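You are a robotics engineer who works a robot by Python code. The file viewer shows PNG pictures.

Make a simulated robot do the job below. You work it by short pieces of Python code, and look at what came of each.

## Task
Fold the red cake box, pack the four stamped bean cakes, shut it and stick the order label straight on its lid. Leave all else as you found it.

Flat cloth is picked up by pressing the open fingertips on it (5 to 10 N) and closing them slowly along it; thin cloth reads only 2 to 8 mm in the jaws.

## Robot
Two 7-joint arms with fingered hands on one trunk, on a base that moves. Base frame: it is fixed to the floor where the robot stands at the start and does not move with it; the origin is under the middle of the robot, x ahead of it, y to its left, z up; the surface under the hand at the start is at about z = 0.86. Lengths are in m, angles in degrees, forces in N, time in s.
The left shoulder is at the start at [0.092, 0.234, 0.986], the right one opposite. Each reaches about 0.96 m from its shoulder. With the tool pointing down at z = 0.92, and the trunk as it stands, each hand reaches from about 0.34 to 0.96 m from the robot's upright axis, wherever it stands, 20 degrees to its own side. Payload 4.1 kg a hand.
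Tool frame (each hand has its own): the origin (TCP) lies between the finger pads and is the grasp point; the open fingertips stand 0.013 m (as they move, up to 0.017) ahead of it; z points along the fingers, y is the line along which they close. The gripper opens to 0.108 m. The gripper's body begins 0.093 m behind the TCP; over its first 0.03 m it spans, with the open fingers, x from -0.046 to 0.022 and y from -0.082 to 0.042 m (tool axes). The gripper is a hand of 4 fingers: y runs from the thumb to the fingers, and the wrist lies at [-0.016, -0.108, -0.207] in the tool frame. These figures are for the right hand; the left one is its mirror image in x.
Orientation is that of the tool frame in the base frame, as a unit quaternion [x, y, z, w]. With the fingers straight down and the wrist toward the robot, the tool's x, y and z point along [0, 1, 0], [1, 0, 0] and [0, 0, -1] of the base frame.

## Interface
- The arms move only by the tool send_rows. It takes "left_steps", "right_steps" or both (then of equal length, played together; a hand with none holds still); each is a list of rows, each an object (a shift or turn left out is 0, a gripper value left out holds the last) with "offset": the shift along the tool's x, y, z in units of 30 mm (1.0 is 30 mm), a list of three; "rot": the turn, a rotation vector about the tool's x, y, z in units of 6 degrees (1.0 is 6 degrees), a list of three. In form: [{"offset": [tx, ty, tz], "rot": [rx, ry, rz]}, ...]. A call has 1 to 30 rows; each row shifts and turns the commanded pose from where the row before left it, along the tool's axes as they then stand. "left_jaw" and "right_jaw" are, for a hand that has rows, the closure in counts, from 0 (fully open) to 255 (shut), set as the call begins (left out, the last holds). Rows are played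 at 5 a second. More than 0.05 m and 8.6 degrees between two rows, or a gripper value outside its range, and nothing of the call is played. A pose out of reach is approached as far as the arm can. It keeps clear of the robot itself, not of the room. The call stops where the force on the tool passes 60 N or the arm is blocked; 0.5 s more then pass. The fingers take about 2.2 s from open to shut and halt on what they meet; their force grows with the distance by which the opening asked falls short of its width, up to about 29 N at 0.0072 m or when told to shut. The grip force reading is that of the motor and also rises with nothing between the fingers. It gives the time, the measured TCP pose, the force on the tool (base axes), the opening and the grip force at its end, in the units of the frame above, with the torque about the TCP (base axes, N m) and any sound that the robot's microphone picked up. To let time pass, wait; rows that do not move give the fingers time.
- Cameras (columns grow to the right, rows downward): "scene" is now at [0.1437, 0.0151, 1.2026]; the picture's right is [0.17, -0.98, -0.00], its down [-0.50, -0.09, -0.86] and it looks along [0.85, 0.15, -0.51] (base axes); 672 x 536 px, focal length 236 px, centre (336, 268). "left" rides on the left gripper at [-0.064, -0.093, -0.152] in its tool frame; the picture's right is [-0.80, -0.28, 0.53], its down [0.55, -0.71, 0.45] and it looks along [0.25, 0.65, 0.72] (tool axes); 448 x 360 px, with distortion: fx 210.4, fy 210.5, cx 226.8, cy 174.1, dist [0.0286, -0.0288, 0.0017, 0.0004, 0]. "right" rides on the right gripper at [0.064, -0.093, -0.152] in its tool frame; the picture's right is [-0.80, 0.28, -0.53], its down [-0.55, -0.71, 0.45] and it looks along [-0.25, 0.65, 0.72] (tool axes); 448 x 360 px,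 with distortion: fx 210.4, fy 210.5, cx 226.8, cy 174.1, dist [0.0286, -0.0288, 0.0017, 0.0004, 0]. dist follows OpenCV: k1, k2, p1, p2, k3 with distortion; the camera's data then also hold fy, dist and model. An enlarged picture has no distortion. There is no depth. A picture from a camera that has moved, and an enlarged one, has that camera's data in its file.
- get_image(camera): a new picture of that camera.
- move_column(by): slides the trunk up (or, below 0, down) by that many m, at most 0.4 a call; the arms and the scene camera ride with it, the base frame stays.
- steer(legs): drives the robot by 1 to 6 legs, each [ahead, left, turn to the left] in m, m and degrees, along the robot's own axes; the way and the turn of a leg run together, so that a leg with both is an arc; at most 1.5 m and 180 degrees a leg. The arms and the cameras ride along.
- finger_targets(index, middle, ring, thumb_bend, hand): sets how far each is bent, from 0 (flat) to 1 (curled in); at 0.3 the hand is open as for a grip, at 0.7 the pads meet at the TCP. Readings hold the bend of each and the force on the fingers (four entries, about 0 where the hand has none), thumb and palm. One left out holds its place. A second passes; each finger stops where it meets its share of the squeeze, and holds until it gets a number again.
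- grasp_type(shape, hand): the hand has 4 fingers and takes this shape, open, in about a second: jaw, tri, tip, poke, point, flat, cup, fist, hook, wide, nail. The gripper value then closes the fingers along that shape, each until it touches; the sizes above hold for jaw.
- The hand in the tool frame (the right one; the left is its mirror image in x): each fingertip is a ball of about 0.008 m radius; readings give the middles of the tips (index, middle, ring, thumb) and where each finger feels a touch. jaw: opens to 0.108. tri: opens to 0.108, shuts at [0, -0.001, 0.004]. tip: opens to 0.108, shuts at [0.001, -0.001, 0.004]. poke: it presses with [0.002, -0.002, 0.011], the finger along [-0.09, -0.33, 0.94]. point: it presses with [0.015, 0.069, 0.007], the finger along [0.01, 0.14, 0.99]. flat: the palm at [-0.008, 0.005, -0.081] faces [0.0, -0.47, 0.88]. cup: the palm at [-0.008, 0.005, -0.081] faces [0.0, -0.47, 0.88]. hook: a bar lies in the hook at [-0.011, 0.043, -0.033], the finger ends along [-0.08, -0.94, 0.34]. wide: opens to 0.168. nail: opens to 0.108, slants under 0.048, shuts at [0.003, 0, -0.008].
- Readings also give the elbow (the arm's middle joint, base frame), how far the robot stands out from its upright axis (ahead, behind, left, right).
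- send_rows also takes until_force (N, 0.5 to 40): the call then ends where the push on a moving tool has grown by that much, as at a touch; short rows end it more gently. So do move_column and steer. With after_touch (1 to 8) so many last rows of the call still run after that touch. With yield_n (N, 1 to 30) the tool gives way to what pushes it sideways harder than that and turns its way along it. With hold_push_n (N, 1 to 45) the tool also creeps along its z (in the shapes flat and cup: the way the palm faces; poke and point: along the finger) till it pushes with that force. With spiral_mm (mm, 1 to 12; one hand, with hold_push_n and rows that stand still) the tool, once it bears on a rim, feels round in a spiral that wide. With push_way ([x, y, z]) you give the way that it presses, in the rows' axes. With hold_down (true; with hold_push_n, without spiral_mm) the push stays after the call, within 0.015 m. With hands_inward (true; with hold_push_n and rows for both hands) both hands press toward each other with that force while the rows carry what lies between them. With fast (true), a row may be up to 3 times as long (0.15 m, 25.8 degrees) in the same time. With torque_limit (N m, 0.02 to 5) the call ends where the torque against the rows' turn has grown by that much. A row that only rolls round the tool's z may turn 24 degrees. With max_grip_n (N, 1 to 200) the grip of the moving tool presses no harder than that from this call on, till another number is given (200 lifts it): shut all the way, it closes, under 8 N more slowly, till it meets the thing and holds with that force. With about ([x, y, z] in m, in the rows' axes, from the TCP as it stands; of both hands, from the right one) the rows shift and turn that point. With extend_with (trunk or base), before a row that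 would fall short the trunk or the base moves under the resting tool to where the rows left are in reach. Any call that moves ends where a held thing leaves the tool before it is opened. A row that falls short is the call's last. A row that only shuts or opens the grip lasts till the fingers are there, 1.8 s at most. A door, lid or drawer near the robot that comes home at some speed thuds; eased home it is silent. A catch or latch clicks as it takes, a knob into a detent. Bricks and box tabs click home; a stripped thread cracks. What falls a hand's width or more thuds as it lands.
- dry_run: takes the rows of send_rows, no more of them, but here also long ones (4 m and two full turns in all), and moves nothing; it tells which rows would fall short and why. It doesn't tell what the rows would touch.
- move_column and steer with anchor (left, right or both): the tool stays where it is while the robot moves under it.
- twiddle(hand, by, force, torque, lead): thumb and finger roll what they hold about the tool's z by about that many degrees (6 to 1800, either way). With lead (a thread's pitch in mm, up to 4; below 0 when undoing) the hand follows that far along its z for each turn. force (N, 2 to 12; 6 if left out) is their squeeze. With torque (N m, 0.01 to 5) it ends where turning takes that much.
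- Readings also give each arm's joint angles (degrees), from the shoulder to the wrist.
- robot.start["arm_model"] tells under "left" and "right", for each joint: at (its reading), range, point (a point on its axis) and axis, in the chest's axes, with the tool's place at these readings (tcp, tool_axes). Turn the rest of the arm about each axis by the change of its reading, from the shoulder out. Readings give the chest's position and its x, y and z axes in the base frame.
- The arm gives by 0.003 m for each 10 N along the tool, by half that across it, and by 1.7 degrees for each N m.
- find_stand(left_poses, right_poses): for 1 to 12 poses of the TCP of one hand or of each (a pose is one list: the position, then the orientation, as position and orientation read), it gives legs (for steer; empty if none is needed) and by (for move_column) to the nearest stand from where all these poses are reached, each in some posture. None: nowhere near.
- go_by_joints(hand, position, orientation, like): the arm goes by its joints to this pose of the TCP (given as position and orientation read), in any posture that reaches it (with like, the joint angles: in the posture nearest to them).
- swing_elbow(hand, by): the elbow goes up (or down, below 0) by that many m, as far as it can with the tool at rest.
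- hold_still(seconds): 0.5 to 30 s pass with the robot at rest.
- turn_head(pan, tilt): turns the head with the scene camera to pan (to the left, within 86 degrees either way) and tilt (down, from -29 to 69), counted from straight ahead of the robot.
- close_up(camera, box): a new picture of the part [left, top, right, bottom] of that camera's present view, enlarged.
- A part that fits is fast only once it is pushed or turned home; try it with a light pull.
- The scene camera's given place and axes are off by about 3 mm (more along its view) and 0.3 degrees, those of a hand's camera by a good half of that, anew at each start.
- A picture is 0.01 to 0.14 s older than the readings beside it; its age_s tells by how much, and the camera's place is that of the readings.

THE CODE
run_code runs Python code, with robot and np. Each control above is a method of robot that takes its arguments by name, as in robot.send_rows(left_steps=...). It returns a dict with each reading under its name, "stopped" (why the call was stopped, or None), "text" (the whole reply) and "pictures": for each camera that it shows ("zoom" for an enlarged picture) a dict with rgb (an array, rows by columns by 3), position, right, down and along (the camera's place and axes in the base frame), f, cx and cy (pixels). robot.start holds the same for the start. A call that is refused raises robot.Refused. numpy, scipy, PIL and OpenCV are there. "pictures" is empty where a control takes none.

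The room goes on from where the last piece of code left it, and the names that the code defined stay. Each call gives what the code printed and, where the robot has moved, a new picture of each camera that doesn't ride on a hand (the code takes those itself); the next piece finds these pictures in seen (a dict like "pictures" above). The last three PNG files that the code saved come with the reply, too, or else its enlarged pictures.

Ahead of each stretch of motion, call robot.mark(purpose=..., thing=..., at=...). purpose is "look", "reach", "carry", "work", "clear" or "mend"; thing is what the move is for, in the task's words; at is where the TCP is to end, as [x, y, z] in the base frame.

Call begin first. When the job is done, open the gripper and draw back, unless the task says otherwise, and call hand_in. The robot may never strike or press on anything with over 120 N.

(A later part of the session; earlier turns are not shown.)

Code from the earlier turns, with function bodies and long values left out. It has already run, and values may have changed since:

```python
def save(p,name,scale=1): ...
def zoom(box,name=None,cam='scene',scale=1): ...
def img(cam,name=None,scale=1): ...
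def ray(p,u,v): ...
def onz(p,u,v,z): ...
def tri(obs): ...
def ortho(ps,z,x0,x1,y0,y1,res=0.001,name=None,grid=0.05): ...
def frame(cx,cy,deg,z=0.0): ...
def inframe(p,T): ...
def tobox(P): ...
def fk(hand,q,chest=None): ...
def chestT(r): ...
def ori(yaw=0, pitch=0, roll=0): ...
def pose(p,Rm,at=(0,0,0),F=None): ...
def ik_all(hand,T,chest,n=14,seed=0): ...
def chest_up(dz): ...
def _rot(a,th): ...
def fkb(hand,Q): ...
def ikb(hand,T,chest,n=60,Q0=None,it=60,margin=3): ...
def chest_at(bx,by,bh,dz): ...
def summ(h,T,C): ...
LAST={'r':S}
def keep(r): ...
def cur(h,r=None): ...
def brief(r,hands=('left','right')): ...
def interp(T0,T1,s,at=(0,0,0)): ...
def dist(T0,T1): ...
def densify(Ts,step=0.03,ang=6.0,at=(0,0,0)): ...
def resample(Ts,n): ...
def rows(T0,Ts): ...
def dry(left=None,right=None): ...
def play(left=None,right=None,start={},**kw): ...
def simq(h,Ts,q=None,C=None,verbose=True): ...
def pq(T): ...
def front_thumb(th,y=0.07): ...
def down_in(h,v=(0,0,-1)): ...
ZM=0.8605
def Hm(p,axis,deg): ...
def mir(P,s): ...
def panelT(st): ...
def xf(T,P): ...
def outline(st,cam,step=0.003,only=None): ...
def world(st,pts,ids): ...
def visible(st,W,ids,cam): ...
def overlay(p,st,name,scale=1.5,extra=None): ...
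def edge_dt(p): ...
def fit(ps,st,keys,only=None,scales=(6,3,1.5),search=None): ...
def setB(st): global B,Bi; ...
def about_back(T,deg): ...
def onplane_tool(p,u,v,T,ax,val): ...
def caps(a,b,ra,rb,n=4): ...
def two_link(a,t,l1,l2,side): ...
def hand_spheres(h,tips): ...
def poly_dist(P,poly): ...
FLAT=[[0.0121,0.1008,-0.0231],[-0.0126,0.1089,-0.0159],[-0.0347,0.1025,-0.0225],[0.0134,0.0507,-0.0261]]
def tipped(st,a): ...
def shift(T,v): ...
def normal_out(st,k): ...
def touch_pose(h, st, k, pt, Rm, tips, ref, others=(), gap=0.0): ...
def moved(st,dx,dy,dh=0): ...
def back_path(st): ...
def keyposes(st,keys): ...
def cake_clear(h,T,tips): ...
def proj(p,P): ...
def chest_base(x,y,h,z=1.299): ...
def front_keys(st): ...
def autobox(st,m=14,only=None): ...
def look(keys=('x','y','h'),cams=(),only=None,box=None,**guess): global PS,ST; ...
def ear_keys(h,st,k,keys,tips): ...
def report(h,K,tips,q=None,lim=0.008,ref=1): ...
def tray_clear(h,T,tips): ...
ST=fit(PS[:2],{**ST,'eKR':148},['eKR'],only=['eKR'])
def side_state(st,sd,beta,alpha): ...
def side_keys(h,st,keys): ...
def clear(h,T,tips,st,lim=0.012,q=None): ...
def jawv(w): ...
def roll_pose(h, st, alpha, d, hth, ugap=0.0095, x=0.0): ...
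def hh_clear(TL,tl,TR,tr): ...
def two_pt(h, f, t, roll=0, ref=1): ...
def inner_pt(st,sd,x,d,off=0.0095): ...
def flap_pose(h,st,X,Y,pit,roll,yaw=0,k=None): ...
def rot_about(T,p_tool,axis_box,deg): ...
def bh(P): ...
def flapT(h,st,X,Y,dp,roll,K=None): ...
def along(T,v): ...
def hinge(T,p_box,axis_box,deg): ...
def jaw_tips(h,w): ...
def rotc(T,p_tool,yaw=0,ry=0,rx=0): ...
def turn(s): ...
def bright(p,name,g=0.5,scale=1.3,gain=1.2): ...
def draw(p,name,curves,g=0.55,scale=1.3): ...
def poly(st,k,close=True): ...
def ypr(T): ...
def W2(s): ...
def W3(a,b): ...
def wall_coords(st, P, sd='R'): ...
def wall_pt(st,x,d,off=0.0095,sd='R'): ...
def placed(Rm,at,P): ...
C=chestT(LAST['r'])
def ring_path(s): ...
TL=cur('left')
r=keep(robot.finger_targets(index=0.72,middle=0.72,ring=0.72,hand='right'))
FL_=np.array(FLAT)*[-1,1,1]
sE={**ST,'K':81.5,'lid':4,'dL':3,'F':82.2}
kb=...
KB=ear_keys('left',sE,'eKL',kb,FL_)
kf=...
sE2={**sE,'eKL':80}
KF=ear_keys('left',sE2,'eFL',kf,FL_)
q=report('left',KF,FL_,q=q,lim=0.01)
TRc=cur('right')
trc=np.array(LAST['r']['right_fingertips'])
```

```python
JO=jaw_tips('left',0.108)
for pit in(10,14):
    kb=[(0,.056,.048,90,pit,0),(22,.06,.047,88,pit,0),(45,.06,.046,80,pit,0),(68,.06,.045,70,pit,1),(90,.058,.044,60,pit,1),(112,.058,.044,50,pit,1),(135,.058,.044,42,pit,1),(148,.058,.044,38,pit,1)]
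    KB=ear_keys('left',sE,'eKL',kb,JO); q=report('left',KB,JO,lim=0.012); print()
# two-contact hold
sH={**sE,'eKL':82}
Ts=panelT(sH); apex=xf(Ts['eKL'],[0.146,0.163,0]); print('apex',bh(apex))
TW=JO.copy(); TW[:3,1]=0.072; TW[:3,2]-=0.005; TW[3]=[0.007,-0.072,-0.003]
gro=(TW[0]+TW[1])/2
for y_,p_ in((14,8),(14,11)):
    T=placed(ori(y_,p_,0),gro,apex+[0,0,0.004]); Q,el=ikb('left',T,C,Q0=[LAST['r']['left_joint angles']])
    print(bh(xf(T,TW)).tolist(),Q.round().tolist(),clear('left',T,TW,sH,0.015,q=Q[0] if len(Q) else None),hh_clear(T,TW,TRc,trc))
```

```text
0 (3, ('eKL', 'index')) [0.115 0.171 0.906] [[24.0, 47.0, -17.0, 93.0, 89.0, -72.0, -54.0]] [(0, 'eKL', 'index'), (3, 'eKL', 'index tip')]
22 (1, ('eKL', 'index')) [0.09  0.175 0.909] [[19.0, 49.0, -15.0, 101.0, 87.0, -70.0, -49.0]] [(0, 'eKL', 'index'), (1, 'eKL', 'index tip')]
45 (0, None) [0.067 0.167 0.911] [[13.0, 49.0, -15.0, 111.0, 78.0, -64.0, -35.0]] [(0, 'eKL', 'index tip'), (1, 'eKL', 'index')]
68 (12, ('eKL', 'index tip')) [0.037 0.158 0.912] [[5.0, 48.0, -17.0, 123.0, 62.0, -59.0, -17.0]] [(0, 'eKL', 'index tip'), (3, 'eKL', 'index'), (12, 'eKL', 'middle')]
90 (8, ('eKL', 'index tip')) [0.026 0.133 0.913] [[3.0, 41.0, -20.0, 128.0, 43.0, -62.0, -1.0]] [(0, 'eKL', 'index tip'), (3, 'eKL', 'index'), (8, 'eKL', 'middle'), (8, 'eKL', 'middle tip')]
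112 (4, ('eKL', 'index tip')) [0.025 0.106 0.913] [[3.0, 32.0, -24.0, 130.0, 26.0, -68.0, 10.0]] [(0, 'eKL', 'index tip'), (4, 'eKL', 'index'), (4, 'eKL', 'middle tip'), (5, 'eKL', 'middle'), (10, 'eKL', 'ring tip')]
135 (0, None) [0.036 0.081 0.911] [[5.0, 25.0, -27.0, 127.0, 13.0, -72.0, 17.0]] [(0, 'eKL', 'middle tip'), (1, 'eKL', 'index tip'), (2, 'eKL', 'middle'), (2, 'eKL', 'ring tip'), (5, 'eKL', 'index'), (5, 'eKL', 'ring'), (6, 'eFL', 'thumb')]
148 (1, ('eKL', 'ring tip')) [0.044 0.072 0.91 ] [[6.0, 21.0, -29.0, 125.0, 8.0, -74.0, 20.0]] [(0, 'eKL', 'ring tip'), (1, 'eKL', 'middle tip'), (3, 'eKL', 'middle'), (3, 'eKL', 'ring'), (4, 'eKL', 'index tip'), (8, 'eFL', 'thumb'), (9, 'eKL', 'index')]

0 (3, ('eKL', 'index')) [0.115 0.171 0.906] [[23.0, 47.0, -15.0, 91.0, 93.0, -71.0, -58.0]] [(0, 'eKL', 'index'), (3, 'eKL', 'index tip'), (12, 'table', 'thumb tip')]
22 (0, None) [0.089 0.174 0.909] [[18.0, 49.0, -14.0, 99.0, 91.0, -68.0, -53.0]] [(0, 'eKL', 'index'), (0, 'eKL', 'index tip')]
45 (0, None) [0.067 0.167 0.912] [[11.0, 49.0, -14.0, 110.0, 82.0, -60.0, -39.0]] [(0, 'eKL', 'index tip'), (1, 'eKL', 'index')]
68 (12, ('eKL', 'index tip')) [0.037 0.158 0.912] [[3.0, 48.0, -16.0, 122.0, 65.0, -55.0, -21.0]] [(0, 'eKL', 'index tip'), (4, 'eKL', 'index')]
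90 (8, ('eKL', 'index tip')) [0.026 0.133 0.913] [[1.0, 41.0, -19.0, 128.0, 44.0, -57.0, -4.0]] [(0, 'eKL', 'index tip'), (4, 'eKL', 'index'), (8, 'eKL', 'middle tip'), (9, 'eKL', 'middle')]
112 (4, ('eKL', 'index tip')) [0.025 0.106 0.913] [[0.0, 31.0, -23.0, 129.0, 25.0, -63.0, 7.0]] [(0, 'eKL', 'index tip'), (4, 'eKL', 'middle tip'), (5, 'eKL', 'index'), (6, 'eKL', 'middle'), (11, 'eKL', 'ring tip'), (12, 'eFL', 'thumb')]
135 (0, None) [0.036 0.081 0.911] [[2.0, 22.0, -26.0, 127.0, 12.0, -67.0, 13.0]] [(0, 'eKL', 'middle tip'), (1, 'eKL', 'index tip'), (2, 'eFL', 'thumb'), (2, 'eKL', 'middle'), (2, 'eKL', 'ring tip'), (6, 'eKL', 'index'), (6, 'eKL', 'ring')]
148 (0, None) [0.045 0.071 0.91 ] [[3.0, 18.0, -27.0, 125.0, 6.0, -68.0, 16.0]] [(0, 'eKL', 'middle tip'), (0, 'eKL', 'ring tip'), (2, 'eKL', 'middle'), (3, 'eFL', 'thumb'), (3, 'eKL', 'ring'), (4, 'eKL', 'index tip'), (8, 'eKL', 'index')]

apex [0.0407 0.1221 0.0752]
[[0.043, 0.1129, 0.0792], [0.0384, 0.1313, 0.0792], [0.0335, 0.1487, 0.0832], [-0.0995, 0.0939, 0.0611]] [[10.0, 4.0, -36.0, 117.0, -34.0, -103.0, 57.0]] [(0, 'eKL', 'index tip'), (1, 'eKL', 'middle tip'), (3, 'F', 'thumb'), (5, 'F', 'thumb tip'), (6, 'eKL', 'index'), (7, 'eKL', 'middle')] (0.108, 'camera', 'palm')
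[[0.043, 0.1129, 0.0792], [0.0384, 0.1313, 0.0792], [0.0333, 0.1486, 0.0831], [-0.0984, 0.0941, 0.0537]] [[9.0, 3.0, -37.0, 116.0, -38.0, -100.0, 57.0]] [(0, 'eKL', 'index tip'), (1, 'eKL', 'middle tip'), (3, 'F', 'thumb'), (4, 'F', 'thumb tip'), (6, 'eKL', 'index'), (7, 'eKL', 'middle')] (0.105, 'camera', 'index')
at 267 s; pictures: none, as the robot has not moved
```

```python
robot.mark(purpose='clear',thing='left lid flap of the red cake box',at=cur('left')[:3,3].tolist())
r=keep(robot.finger_targets(index=0.2,middle=0.2,ring=0.2,thumb_bend=0.2,hand='left')); brief(r); print(r['left_fingertips'],r['left_bend'])
look(keys=('x','y','h','K','lid','oR','iR','F','dL'),cams=('left','right'),K=82,lid=4)
TWL=np.array(r['left_fingertips'])
```

```text
t 268.8 stopped: None
left tcp(box) [0.0752 0.1345 1.0241] F(box) [ 0.4  0.3 -0.6] w 0.0845 ff [0.0, 0.0, 0.0, 0.0, 0.1, 0.0] q [ 15.  17.  -8. 128.  19. -83.  42.] elb [-0.27  0.38  0.95]
   tips(box) [[0.1089, 0.1203, 1.0265], [0.1087, 0.1334, 1.016], [0.1092, 0.1504, 1.011], [0.0153, 0.1502, 1.0085]]
right tcp(box) [-0.0466 -0.1064  0.9016] F(box) [ 0.2 -0.3 13.9] w 0.0326 ff [4.5, 6.1, 10.8, 0.0, 20.2, 0.0] q [ 45.  35. -48. 100.  85. -74. -49.] elb [-0.34 -0.38  1.1 ]
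   tips(box) [[-0.0556, -0.0777, 0.8961], [-0.0367, -0.0782, 0.8959], [-0.0168, -0.0826, 0.9002], [-0.0462, -0.1254, 0.897]]
   > left_mean force: [-0.02, -0.05, -0.1]
   > right_mean force: [-0.13, -1.01, 13.33]
   > right_touch: [[0.0097, 0.0226, 0.0095], [-0.0091, 0.024, 0.0107], [-0.0313, 0.0219, 0.0056], [-0.0008, -0.0129, 0.0038]]
[[-0.0066, 0.0353, 0.0076], [0.0095, 0.0314, 0.0106], [0.0266, 0.0287, 0.0069], [0.0086, -0.0633, 0.0009]] [0.48, 0.49, 0.51, 0.16]
fit {'x': 0.4301, 'y': -0.0466, 'h': 5.5, 'K': 80.6, 'lid': 4.7, 'oR': 88.5, 'iR': 81.8, 'F': 82.2, 'dL': 3.9} inl 0.74
at 269 s; pictures: scene, a.png, b.png, c.png
```

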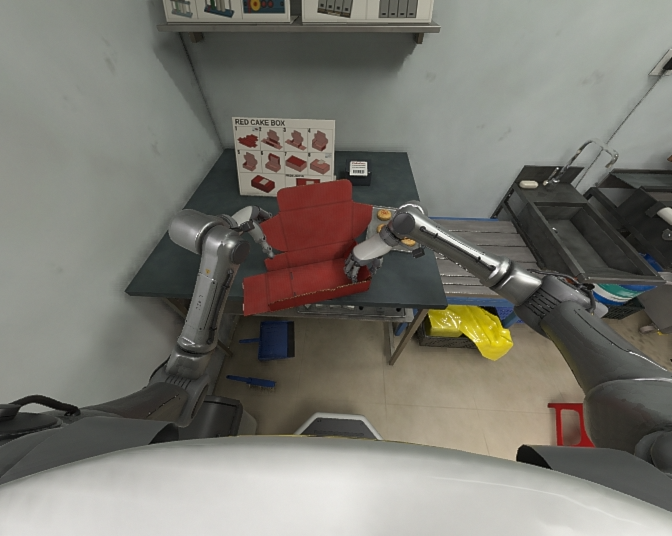

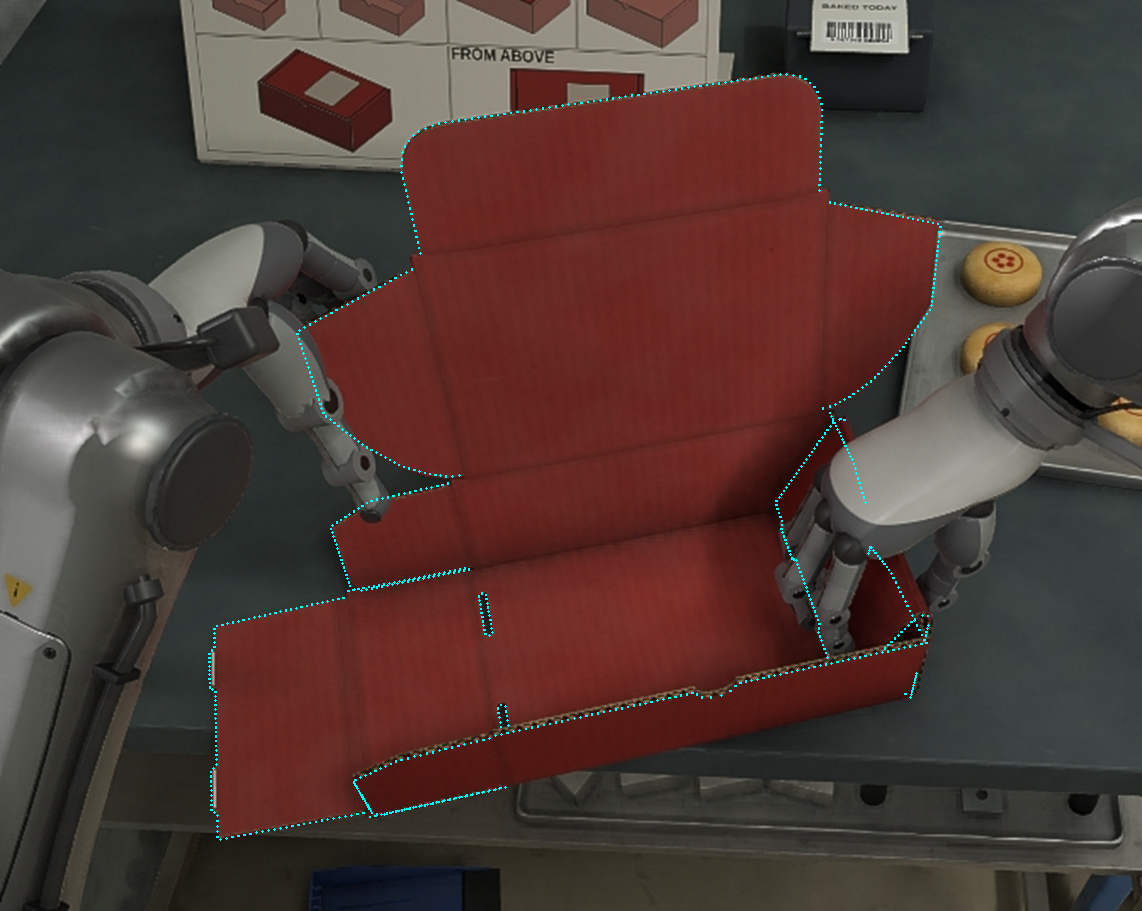

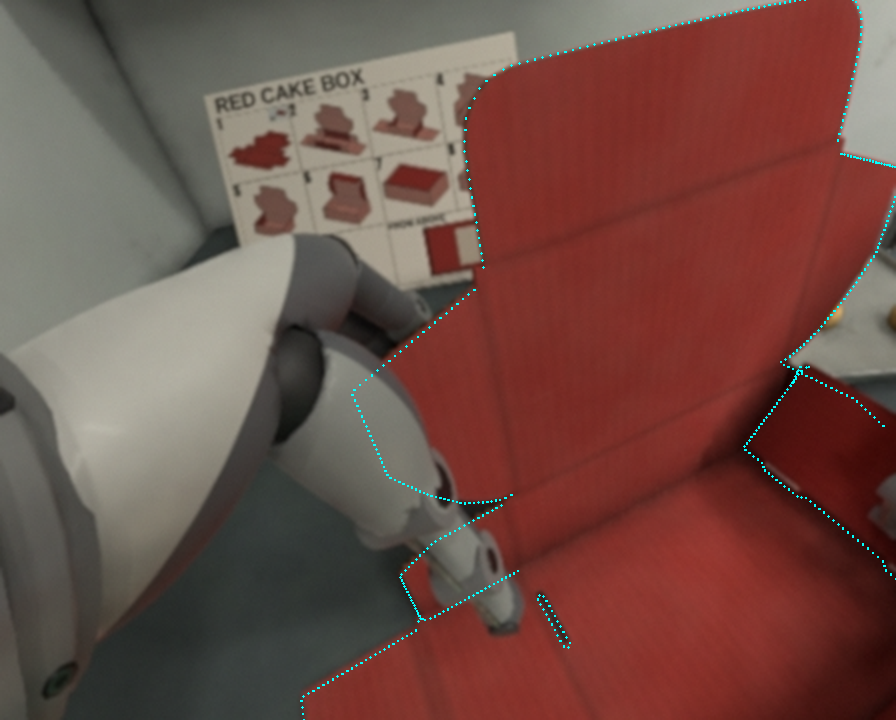

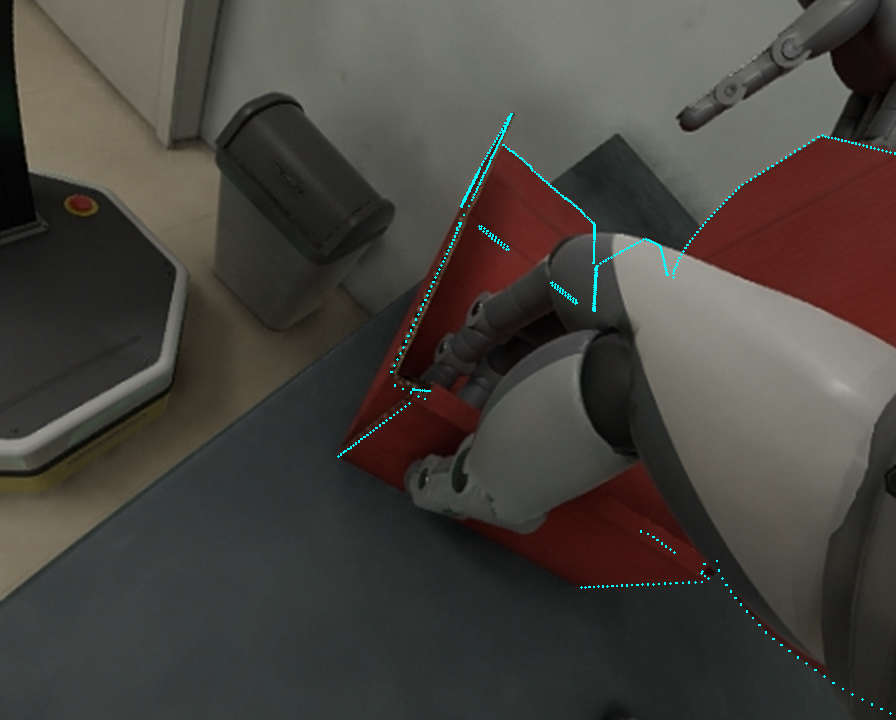

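```python
r=robot.get_image(camera='left'); print([k for k in r.keys()]); print(r['text'][:1500])
```

```text
['stopped', 'text', 'taken', 'pictures']
taken
at 269 s; pictures: none, as the robot has not moved
```

```python
sE={**ST}
TW=JO.copy(); TW[:3,1]=[0.075,0.078,0.076]; TW[:3,2]=[0.0,0.002,-0.004]; TW[3]=[0.0086,-0.0633,0.001]
def stroke(tips):
    kb=[(0,.056,.046,88,6,0),(22,.06,.046,86,6,0),(45,.06,.045,80,6,0),(68,.06,.044,70,6,1),(90,.058,.043,60,6,1),(112,.058,.043,52,6,1),(135,.058,.043,47,6,1),(148,.058,.043,45,6,1)]
    return ear_keys('left',sE,'eKL',kb,tips)
KB=stroke(TW); q=report('left',KB,TW,lim=0.012)
TL=cur('left'); T0=shift(KB[0][1],[0.012,0.004,0])
v1=shift(along(TL,[0,0,-0.035]),[0.0,0.045,-0.005])
v1=rot_about(v1,TW[1],[0,0,1],-10)
v2=pose([0.145,0.215,ZM+0.105],ori(-55,8,-12),at=TW[1])
PA=densify([TL,v1,v2,T0],step=0.035,ang=8,at=TW[1]); out=simq('left',PA)
for T,(q,e) in zip(PA,out): print(bh(xf(T,TW[1])),clear('left',T,TW,sE,0.008,q=q),clear('left',T,TWL,sE,0.004))
```

```text
0 (4, ('eKL', 'index')) [0.117 0.169 0.902] [[23.0, 48.0, -17.0, 95.0, 85.0, -73.0, -50.0]] [(0, 'eKL', 'index'), (4, 'eKL', 'index tip')]
22 (0, None) [0.09  0.173 0.906] [[18.0, 49.0, -15.0, 103.0, 83.0, -71.0, -44.0]] [(0, 'eKL', 'index'), (0, 'eKL', 'index tip')]
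45 (0, None) [0.068 0.165 0.909] [[13.0, 49.0, -15.0, 112.0, 76.0, -67.0, -33.0]] [(0, 'eKL', 'index tip'), (1, 'eKL', 'index')]
68 (10, ('eKL', 'index tip')) [0.037 0.156 0.912] [[5.0, 48.0, -16.0, 124.0, 61.0, -64.0, -16.0]] [(0, 'eKL', 'index tip'), (5, 'eKL', 'index'), (10, 'eKL', 'middle tip'), (11, 'eKL', 'middle')]
90 (6, ('eKL', 'index tip')) [0.027 0.131 0.912] [[4.0, 42.0, -20.0, 129.0, 44.0, -67.0, -0.0]] [(0, 'eKL', 'index tip'), (5, 'eKL', 'index'), (6, 'eKL', 'middle tip'), (8, 'eKL', 'middle')]
112 (1, ('eKL', 'index tip')) [0.027 0.104 0.912] [[4.0, 35.0, -24.0, 131.0, 30.0, -72.0, 10.0]] [(0, 'eKL', 'index tip'), (1, 'eKL', 'middle tip'), (4, 'eKL', 'middle'), (6, 'eKL', 'index'), (9, 'eKL', 'ring tip')]
135 (0, None) [0.037 0.081 0.911] [[6.0, 29.0, -27.0, 129.0, 22.0, -75.0, 15.0]] [(0, 'eKL', 'middle tip'), (3, 'eKL', 'ring tip'), (4, 'eKL', 'middle'), (5, 'eKL', 'index tip'), (7, 'eKL', 'ring'), (8, 'eFL', 'thumb'), (10, 'eKL', 'index')]
148 (1, ('eKL', 'ring tip')) [0.045 0.072 0.909] [[8.0, 27.0, -28.0, 127.0, 19.0, -76.0, 16.0]] [(0, 'eKL', 'ring tip'), (1, 'eKL', 'middle tip'), (5, 'eKL', 'middle'), (5, 'eKL', 'ring'), (9, 'eKL', 'index tip'), (11, 'eFL', 'thumb')]
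    [ 15.  21.  -4. 128.  27. -83.  39.] [-0.27  0.41  0.96]
    [ 13.  28.   4. 128.  43. -84.  32.] [-0.26  0.46  0.98]
    [ 12.  33.   5. 122.  55. -80.  15.] [-0.26  0.49  1.  ]
    [ 12.  38.   4. 114.  65. -78.  -3.] [-0.26  0.51  1.02]
    [ 15.  41.   1. 106.  72. -79. -21.] [-0.24  0.52  1.03]
    [ 18.  41.  -3.  99.  76. -80. -37.] [-0.22  0.51  1.04]
    [ 23.  40.  -8.  92.  79. -82. -53.] [-0.19  0.49  1.05]
    [ 23.  40.  -8.  92.  79. -82. -53.] [-0.19  0.49  1.05]
[0.1524 0.1524 0.1794] [] [(1, 'dL', 'index'), (3, 'dL', 'index tip')]
[0.1514 0.1729 0.1879] [] [(2, 'dL', 'index'), (2, 'dL', 'index tip')]
[0.1503 0.1935 0.1965] [] []
[0.1493 0.1978 0.1782] [] []
[0.1482 0.2021 0.1599] [] []
[0.1471 0.2064 0.1416] [] []
[0.1461 0.2107 0.1233] [] []
[0.145 0.215 0.105] [] []
[0.1418 0.2066 0.0923] [] []
[0.1386 0.1982 0.0796] [] []
[0.1354 0.1898 0.0669] [] []
[0.1321 0.1814 0.0542] [] []
[0.1289 0.173  0.0415] [] []
at 269 s; pictures: none, as the robot has not moved
```

```python
v1=shift(v1,[0.008,0,0])
PA=densify([TL,v1,v2,T0],step=0.035,ang=8,at=TW[1])
robot.mark(purpose='reach',thing='back left ear of the red cake box',at=T0[:3,3].tolist())
r=play(left=PA); brief(r); print(r['left_fingertips'],r['left_bend'])
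look(keys=('x','y','h','K','lid','F','eKL'),cams=('left',))
TWL=np.array(r['left_fingertips']); print(bh(xf(cur('left'),TWL)))
```

```text
t 272.0 stopped: None
left tcp(box) [0.1166 0.2507 0.8957] F(box) [ 0.3 -0.3 -0.3] w 0.1299 ff [0.0, 0.0, 0.0, 0.1, 0.1, 0.0] q [ 22.  40.  -8.  93.  79. -82. -52.] elb [-0.2   0.5   1.04]
   tips(box) [[0.1088, 0.1767, 0.9053], [0.1291, 0.1706, 0.9028], [0.1478, 0.1743, 0.9089], [0.1235, 0.321, 0.8896]]
right tcp(box) [-0.0466 -0.1061  0.9015] F(box) [-0.1 -3.4 12.3] w 0.0326 ff [3.9, 5.2, 10.5, 0.0, 20.1, 0.1] q [ 45.  35. -48. 100.  85. -74. -49.] elb [-0.34 -0.37  1.1 ]
   tips(box) [[-0.0555, -0.0775, 0.896], [-0.0366, -0.0779, 0.8957], [-0.0168, -0.0824, 0.9], [-0.0462, -0.1251, 0.8969]]
   > right_touch: [[0.0101, 0.0224, 0.008], [-0.0092, 0.0238, 0.0101], [-0.0308, 0.0215, 0.006], [-0.0013, -0.0125, 0.0039]]
   > left joints allow a turn about the tool's z of: [150.0, -270.0]
[[-0.0101, 0.0743, -0.0019], [0.01, 0.0807, 0.0014], [0.0289, 0.0782, -0.005], [0.009, -0.0703, -0.0012]] [0.22, 0.2, 0.2, 0.21]
fit {'x': 0.4301, 'y': -0.0468, 'h': 5.4, 'K': 79.9, 'lid': 3.6, 'F': 82.4, 'eKL': 0.1} inl 0.84
[[0.1084 0.1771 0.0448]
 [0.1288 0.171  0.0423]
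 [0.1475 0.1748 0.0484]
 [0.1229 0.3214 0.0291]]
at 272 s; pictures: scene, a.png, b.png
```

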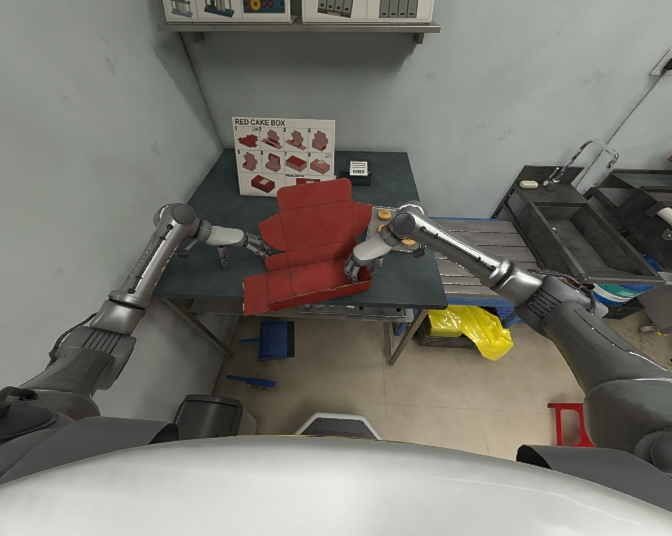

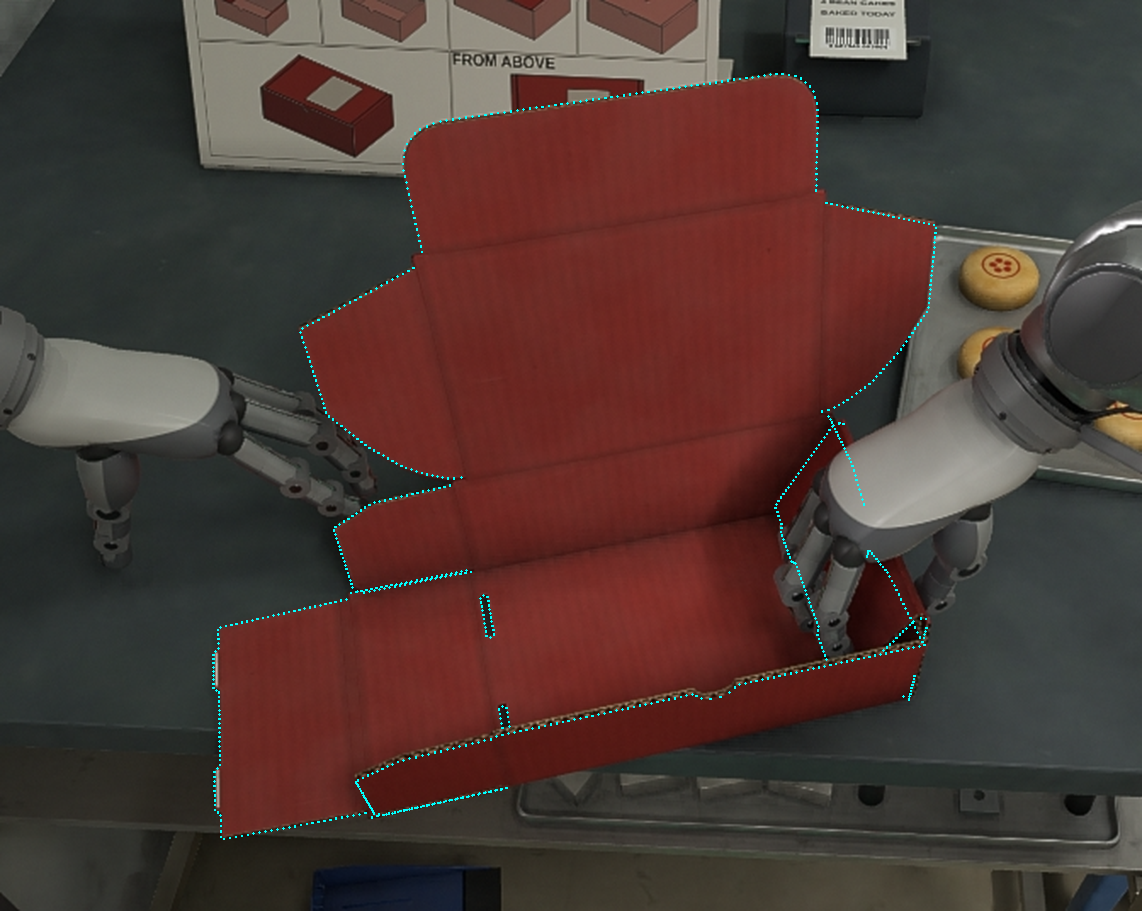

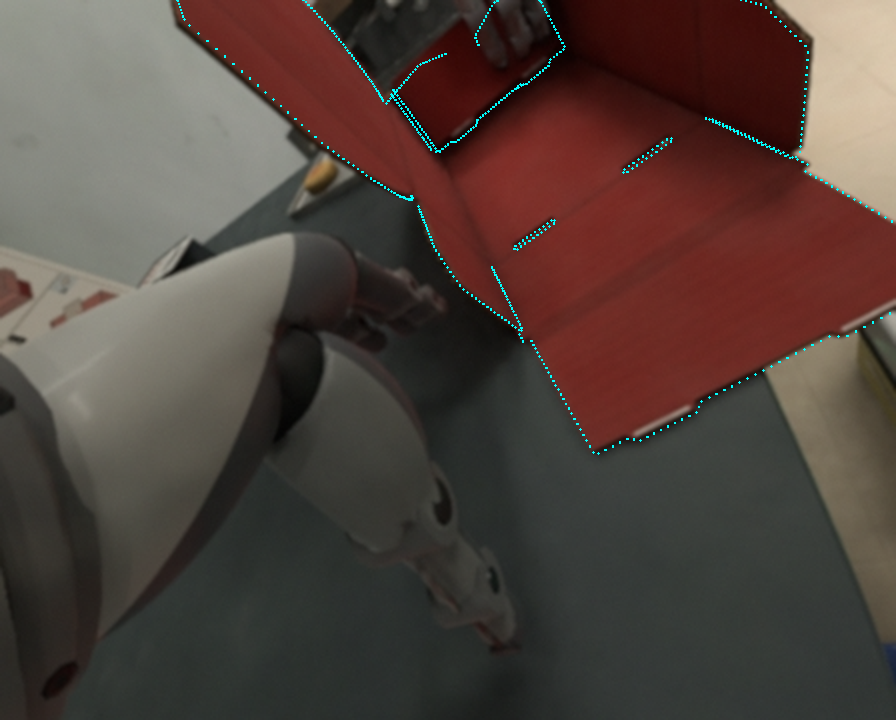

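```python
sE={**ST}
def stroke(tips):
    kb=[(0,.056,.046,88,6,0),(22,.059,.046,86,6,0),(45,.059,.045,80,6,0),(68,.059,.044,70,6,1),(90,.058,.043,61,6,1),(112,.058,.043,54,6,1),(135,.058,.043,50,6,1),(150,.058,.043,48,6,1)]
    return ear_keys('left',sE,'eKL',kb,tips)
KB=stroke(TWL); q=report('left',KB,TWL,lim=0.012)
TL=cur('left')
PB=densify([TL]+[k[1] for k in KB],step=0.014,ang=6,at=TWL[1])
gro=(TWL[0]+TWL[1])/2
sH={**sE,'eKL':82}
def hold_pose(st,r_=0.047,yaw=14,pit=9,up=0.004):
    p=xf(panelT(st)['eKL'],[0.1458,0.1155+r_,0]); return placed(ori(yaw,pit,0),gro,p+[0,0,up])
Th=hold_pose(sH); print(bh(xf(Th,TWL)))
u1=shift(KB[-2][1],[-0.008,0.006,0.018]); u2=shift(KB[-3][1],[-0.004,0.006,0.05]); 
u3=shift(interp(u2,Th,0.5,gro),[0,0,0.03]); u4=shift(Th,[0,0,0.035])
PU=densify([KB[-1][1],u1,u2,u3,u4],step=0.025,ang=8,at=TWL[1])
out=simq('left',PB+PU); print(len(PB),len(PU))
for T,(q,e) in list(zip(PB+PU,out))[len(PB):]: print(bh(xf(T,TWL[[1,3]])).tolist(),clear('left',T,TWL,{**sH,'eKL':150},0.008,q=q),hh_clear(T,TWL,TRc,trc)[0])
```

```text
0 (4, ('eKL', 'index')) [0.119 0.165 0.901] [[22.0, 40.0, -8.0, 94.0, 78.0, -81.0, -52.0]] [(0, 'eKL', 'index'), (4, 'eKL', 'index tip')]
22 (1, ('eKL', 'index')) [0.093 0.169 0.905] [[17.0, 41.0, -7.0, 101.0, 77.0, -81.0, -47.0]] [(0, 'eKL', 'index'), (1, 'eKL', 'index tip')]
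45 (0, None) [0.071 0.161 0.908] [[12.0, 40.0, -7.0, 111.0, 71.0, -78.0, -37.0]] [(0, 'eKL', 'index tip'), (1, 'eKL', 'index')]
68 (6, ('eKL', 'index tip')) [0.037 0.152 0.912] [[4.0, 37.0, -8.0, 123.0, 58.0, -75.0, -22.0]] [(0, 'eKL', 'index tip'), (4, 'eKL', 'index'), (6, 'eKL', 'middle tip'), (8, 'eKL', 'middle')]
90 (1, ('eKL', 'index tip')) [0.027 0.126 0.913] [[2.0, 32.0, -12.0, 129.0, 44.0, -76.0, -10.0]] [(0, 'eKL', 'index tip'), (1, 'eKL', 'middle tip'), (4, 'eKL', 'index'), (4, 'eKL', 'middle')]
112 (0, None) [0.028 0.103 0.913] [[3.0, 26.0, -17.0, 130.0, 32.0, -78.0, -2.0]] [(0, 'eKL', 'middle tip'), (4, 'eKL', 'index tip'), (4, 'eKL', 'middle'), (8, 'eKL', 'index'), (8, 'eKL', 'ring tip')]
135 (0, None) [0.038 0.081 0.911] [[4.0, 22.0, -20.0, 128.0, 25.0, -79.0, 2.0]] [(0, 'eKL', 'middle tip'), (2, 'eKL', 'ring tip'), (4, 'eKL', 'middle'), (7, 'eKL', 'ring'), (9, 'eKL', 'index tip'), (11, 'eFL', 'thumb')]
150 (2, ('eKL', 'ring tip')) [0.046 0.071 0.91 ] [[6.0, 20.0, -21.0, 126.0, 21.0, -79.0, 4.0]] [(0, 'eKL', 'ring tip'), (2, 'eKL', 'middle tip'), (5, 'eKL', 'ring'), (6, 'eKL', 'middle')]
[[ 0.0423  0.1115  0.081 ]
 [ 0.0441  0.1326  0.0788]
 [ 0.0362  0.1501  0.0847]
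 [-0.1008  0.0955  0.0577]]
    [ 22.  40.  -8.  94.  78. -81. -52.] [-0.2   0.49  1.04]
    [ 13.  40.  -7. 108.  73. -79. -40.] [-0.25  0.52  1.02]
    [  4.  36.  -7. 123.  58. -76. -23.] [-0.31  0.52  0.99]
    [  2.  26. -14. 130.  35. -78.  -6.] [-0.34  0.47  0.96]
    [  5.  19. -20. 126.  21. -80.   3.] [-0.33  0.41  0.94]
    [  5.  23. -15. 137.  26. -88.   6.] [-0.33  0.44  0.95]
    [  6.   8. -28. 134. -16. -98.  29.] [-0.35  0.34  0.93]
    [  10.   -4.  -31.  119.  -40. -103.   47.] [-0.36  0.26  0.93]
21 14
[[0.0378, 0.0791, 0.0589], [-0.0616, 0.192, 0.0457]] [] 0.121
[[0.0295, 0.0872, 0.0687], [-0.0679, 0.2018, 0.0555]] [] 0.125
[[0.0268, 0.0979, 0.0855], [-0.0666, 0.2158, 0.0723]] [] 0.135
[[0.0241, 0.1086, 0.1024], [-0.0652, 0.2297, 0.0892]] [] 0.147
[[0.0263, 0.1113, 0.106], [-0.0766, 0.221, 0.0921]] [] 0.149
[[0.0285, 0.114, 0.1097], [-0.0865, 0.2107, 0.095]] [] 0.151
[[0.0308, 0.1166, 0.1133], [-0.0949, 0.199, 0.0978]] [] 0.153
[[0.033, 0.1193, 0.117], [-0.1014, 0.1862, 0.1007]] [] 0.156
[[0.0352, 0.122, 0.1206], [-0.1061, 0.1725, 0.1035]] [] 0.159
[[0.037, 0.1241, 0.1193], [-0.1092, 0.1575, 0.1013]] [] 0.161
[[0.0388, 0.1263, 0.1179], [-0.1102, 0.1421, 0.0991]] [] 0.162
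[[0.0405, 0.1284, 0.1165], [-0.1092, 0.1264, 0.0969]] [] 0.164
[[0.0423, 0.1305, 0.1151], [-0.106, 0.1108, 0.0948]] [] 0.149
[[0.0441, 0.1326, 0.1138], [-0.1008, 0.0955, 0.0927]] [] 0.128
at 272 s; pictures: none, as the robot has not moved
```

```python
d1=robot.dry_run(left_steps=rows(TL,resample([TL]+PB+PU,30)))['text']; print(d1[:300])
if d1.startswith('every row'):
    robot.mark(purpose='work',thing='back left ear of the red cake box',at=PB[-1][:3,3].tolist())
    r=play(left=PB); brief(r)
    look(keys=('x','y','h','K','lid','F','eKL'),cams=('left',),eKL=145)
    if not r['stopped']:
        robot.mark(purpose='reach',thing='back left ear and front wall of the red cake box',at=Th[:3,3].tolist())
        r=play(left=PU,start={'left':PB[-1]}); brief(r)
        look(keys=('x','y','h','K','lid','F','eKL'),cams=('left','right'),eKL=82)
```

```text
every row is in reach
left fingertips at the last pose, as now bent (base frame): [[0.462, 0.067, 0.976], [0.462, 0.089, 0.974], [0.452, 0.105, 0.98], [0.322, 0.037, 0.952]]
t 277.4 stopped: None
left tcp(box) [-0.0155  0.1232  0.9012] F(box) [-0.8  1.9  0.6] w 0.1239 ff [0.0, 0.1, 0.9, 0.0, 0.0, 0.0] q [  5.  18. -19. 127.  21. -80.   2.] elb [-0.34  0.41  0.94]
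   tips(box) [[0.0238, 0.0668, 0.908], [0.0459, 0.0703, 0.9083], [0.0598, 0.0863, 0.9148], [-0.0558, 0.1812, 0.8949]]
right tcp(box) [-0.0462 -0.1064  0.9013] F(box) [-0.6 -0.  11.8] w 0.0323 ff [4.8, 5.9, 9.7, 0.0, 19.9, 0.1] q [ 45.  35. -48. 100.  85. -73. -49.] elb [-0.34 -0.37  1.1 ]
   tips(box) [[-0.0551, -0.0778, 0.8958], [-0.0355, -0.0782, 0.8959], [-0.0156, -0.0834, 0.9], [-0.0456, -0.1246, 0.897]]
   > left_touch: [-, -, [0.0342, 0.0852, -0.0002], -]
   > right_touch: [[0.0095, 0.0239, 0.0091], [-0.0082, 0.0248, 0.0114], [-0.0313, 0.0198, 0.0062], [-0.0015, -0.0125, 0.0039]]
   > left joints allow a turn about the tool's z of: [280.0, -60.0]
fit {'x': 0.4351, 'y': -0.0476, 'h': 3.7, 'K': 80.7, 'lid': 2.9, 'F': 82.5, 'eKL': 145.4} inl 0.70
t 280.7 stopped: None
left tcp(box) [-0.0402  0.1018  0.9619] F(box) [ 0.8 -0.1 -0.1] w 0.1344 ff [0.1, 0.1, 0.0, 0.1, 0.0, 0.0] q [  14.    4.  -37.  121.  -34. -109.   56.] elb [-0.33  0.28  0.94]
   tips(box) [[0.0368, 0.1129, 0.9785], [0.0339, 0.1333, 0.9735], [0.0244, 0.1513, 0.9799], [-0.1096, 0.0914, 0.9518]]
right tcp(box) [-0.0476 -0.107   0.902 ] F(box) [ 0.9 -1.1 11.1] w 0.0323 ff [4.6, 5.5, 10.0, 0.0, 19.9, 0.0] q [ 45.  35. -48. 100.  85. -73. -49.] elb [-0.34 -0.39  1.1 ]
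   tips(box) [[-0.0573, -0.0786, 0.8965], [-0.0377, -0.0784, 0.8966], [-0.0176, -0.083, 0.9007], [-0.0464, -0.1251, 0.8977]]
   > right_touch: [[0.0101, 0.0239, 0.0086], [-0.0092, 0.0247, 0.0103], [-0.0308, 0.021, 0.0055], [-0.0009, -0.0116, 0.004]]
   > left joints allow a turn about the tool's z of: [350.0, -20.0]
fit {'x': 0.4336, 'y': -0.0467, 'h': 3.5, 'K': 79.9, 'lid': 3.7, 'F': 83.5, 'eKL': 71.8} inl 0.66
at 281 s; pictures: scene, a.png, b.png, c.png
```

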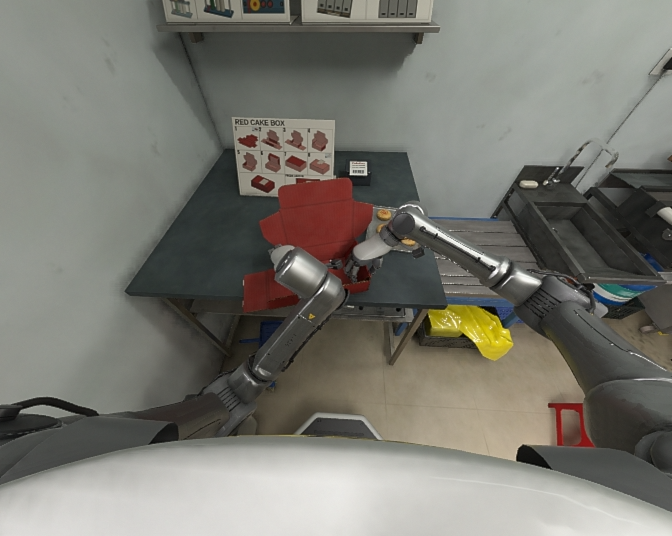

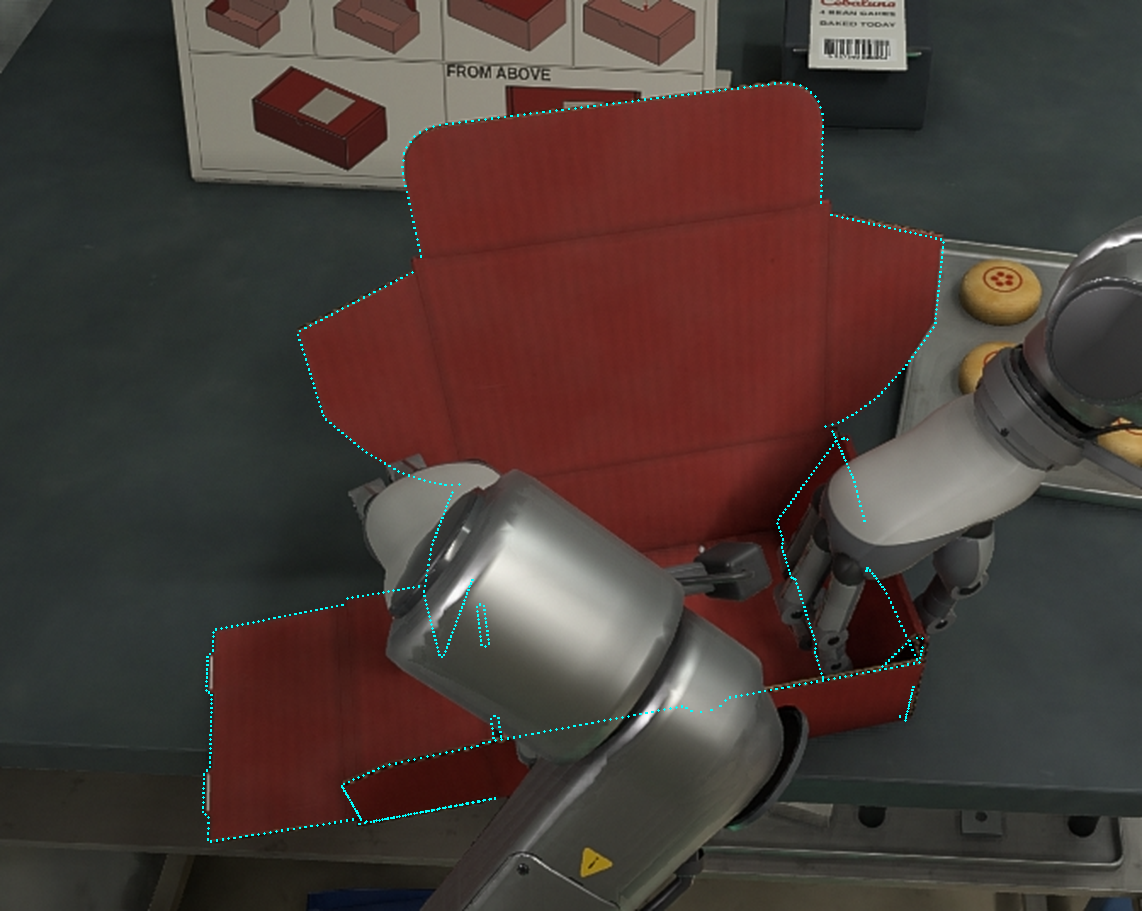

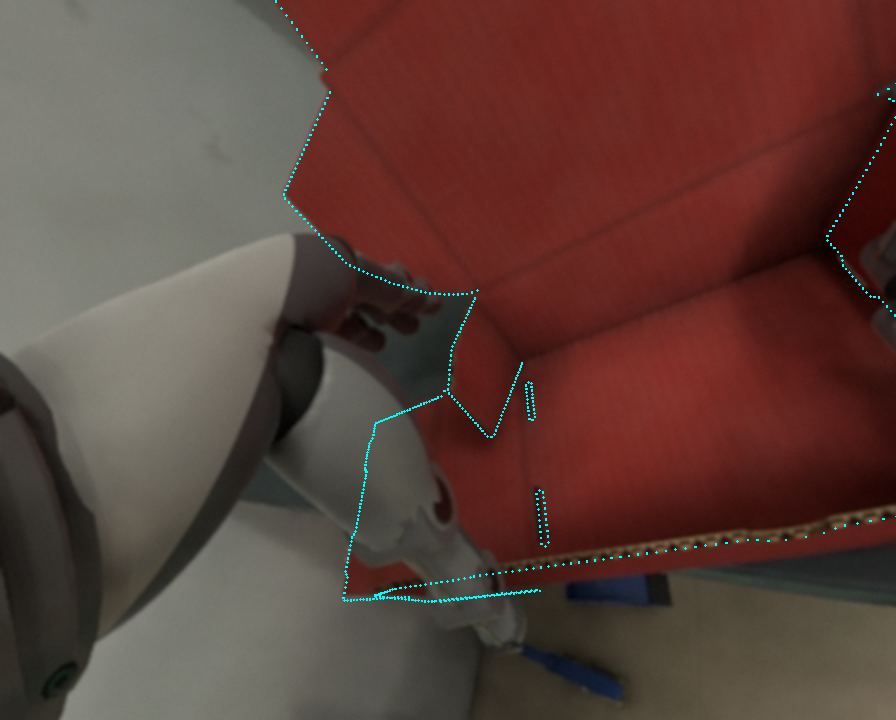

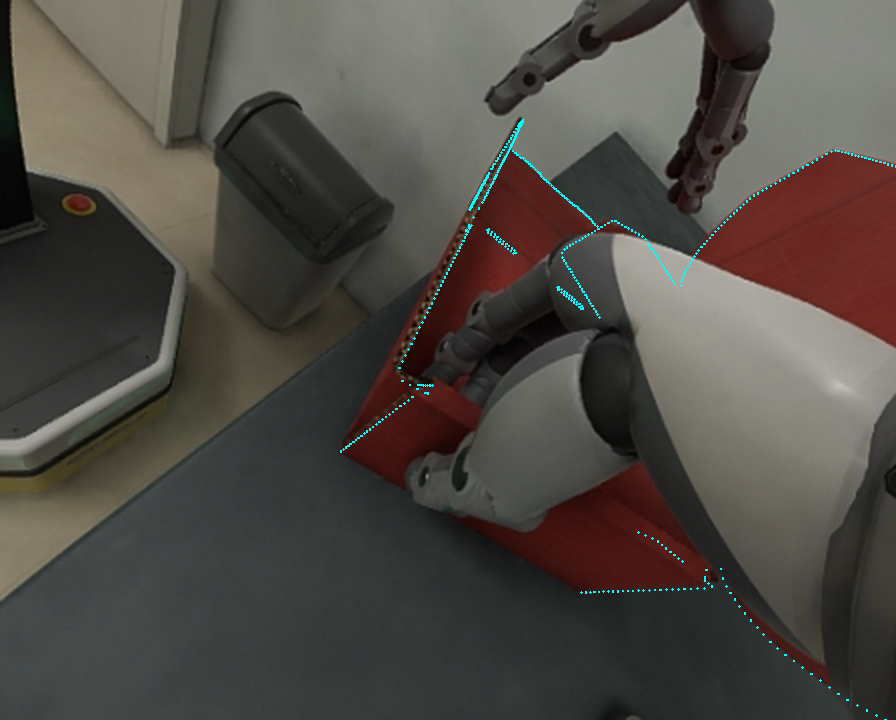

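```python
TR=cur('right')
robot.mark(purpose='work',thing='right inner wall of the red cake box',at=TR[:3,3].tolist())
r=play(right=[shift(TR,[0,0,0.001]),shift(TR,[0,0,0.002]),shift(TR,[0,0,0.002])],max_grip_n=6); brief(r); print(r['right_bend'])
look(keys=('x','y','h','K','lid','F','eKL','oR','iR'),cams=('left','right'))
zb=zoom([150,100,310,260],cam='left'); draw(zb,'b.png',[(poly(ST,'eKL'),'cyan'),(poly(ST,'K'),'yellow')],scale=1.8)
```

```text
t 281.6 stopped: None
left tcp(box) [-0.0387  0.1011  0.9619] F(box) [ 0.1 -0.3 -0.2] w 0.1344 ff [0.0, 0.1, 0.1, 0.1, 0.0, 0.1] q [  14.    4.  -37.  121.  -34. -109.   56.] elb [-0.33  0.28  0.93]
   tips(box) [[0.0382, 0.1123, 0.9785], [0.0353, 0.1327, 0.9735], [0.0258, 0.1507, 0.9799], [-0.1081, 0.0906, 0.9518]]
right tcp(box) [-0.047  -0.1077  0.9014] F(box) [-0.3  1.1  5.5] w 0.0356 ff [2.2, 1.9, 2.5, 0.0, 3.4, 0.0] q [ 45.  35. -49. 100.  85. -73. -48.] elb [-0.33 -0.38  1.1 ]
   tips(box) [[-0.057, -0.0807, 0.8958], [-0.037, -0.0819, 0.8947], [-0.0165, -0.0851, 0.9023], [-0.0464, -0.1295, 0.8949]]
   > right_touch: [[0.0098, 0.0214, 0.01], [-0.0093, 0.0207, 0.0105], [-0.0296, 0.0174, 0.0027], [-0.002, -0.0147, 0.0062]]
   > right joints allow a turn about the tool's z of: [110.0, -150.0]
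[0.54, 0.55, 0.6, 0.66]
fit {'x': 0.4368, 'y': -0.0503, 'h': 2.1, 'K': 80.2, 'lid': 3.1, 'F': 83.0, 'eKL': 75.0, 'oR': 90.2, 'iR': 81.3} inl 0.66
at 282 s; pictures: scene, a.png, c.png, b.png
```

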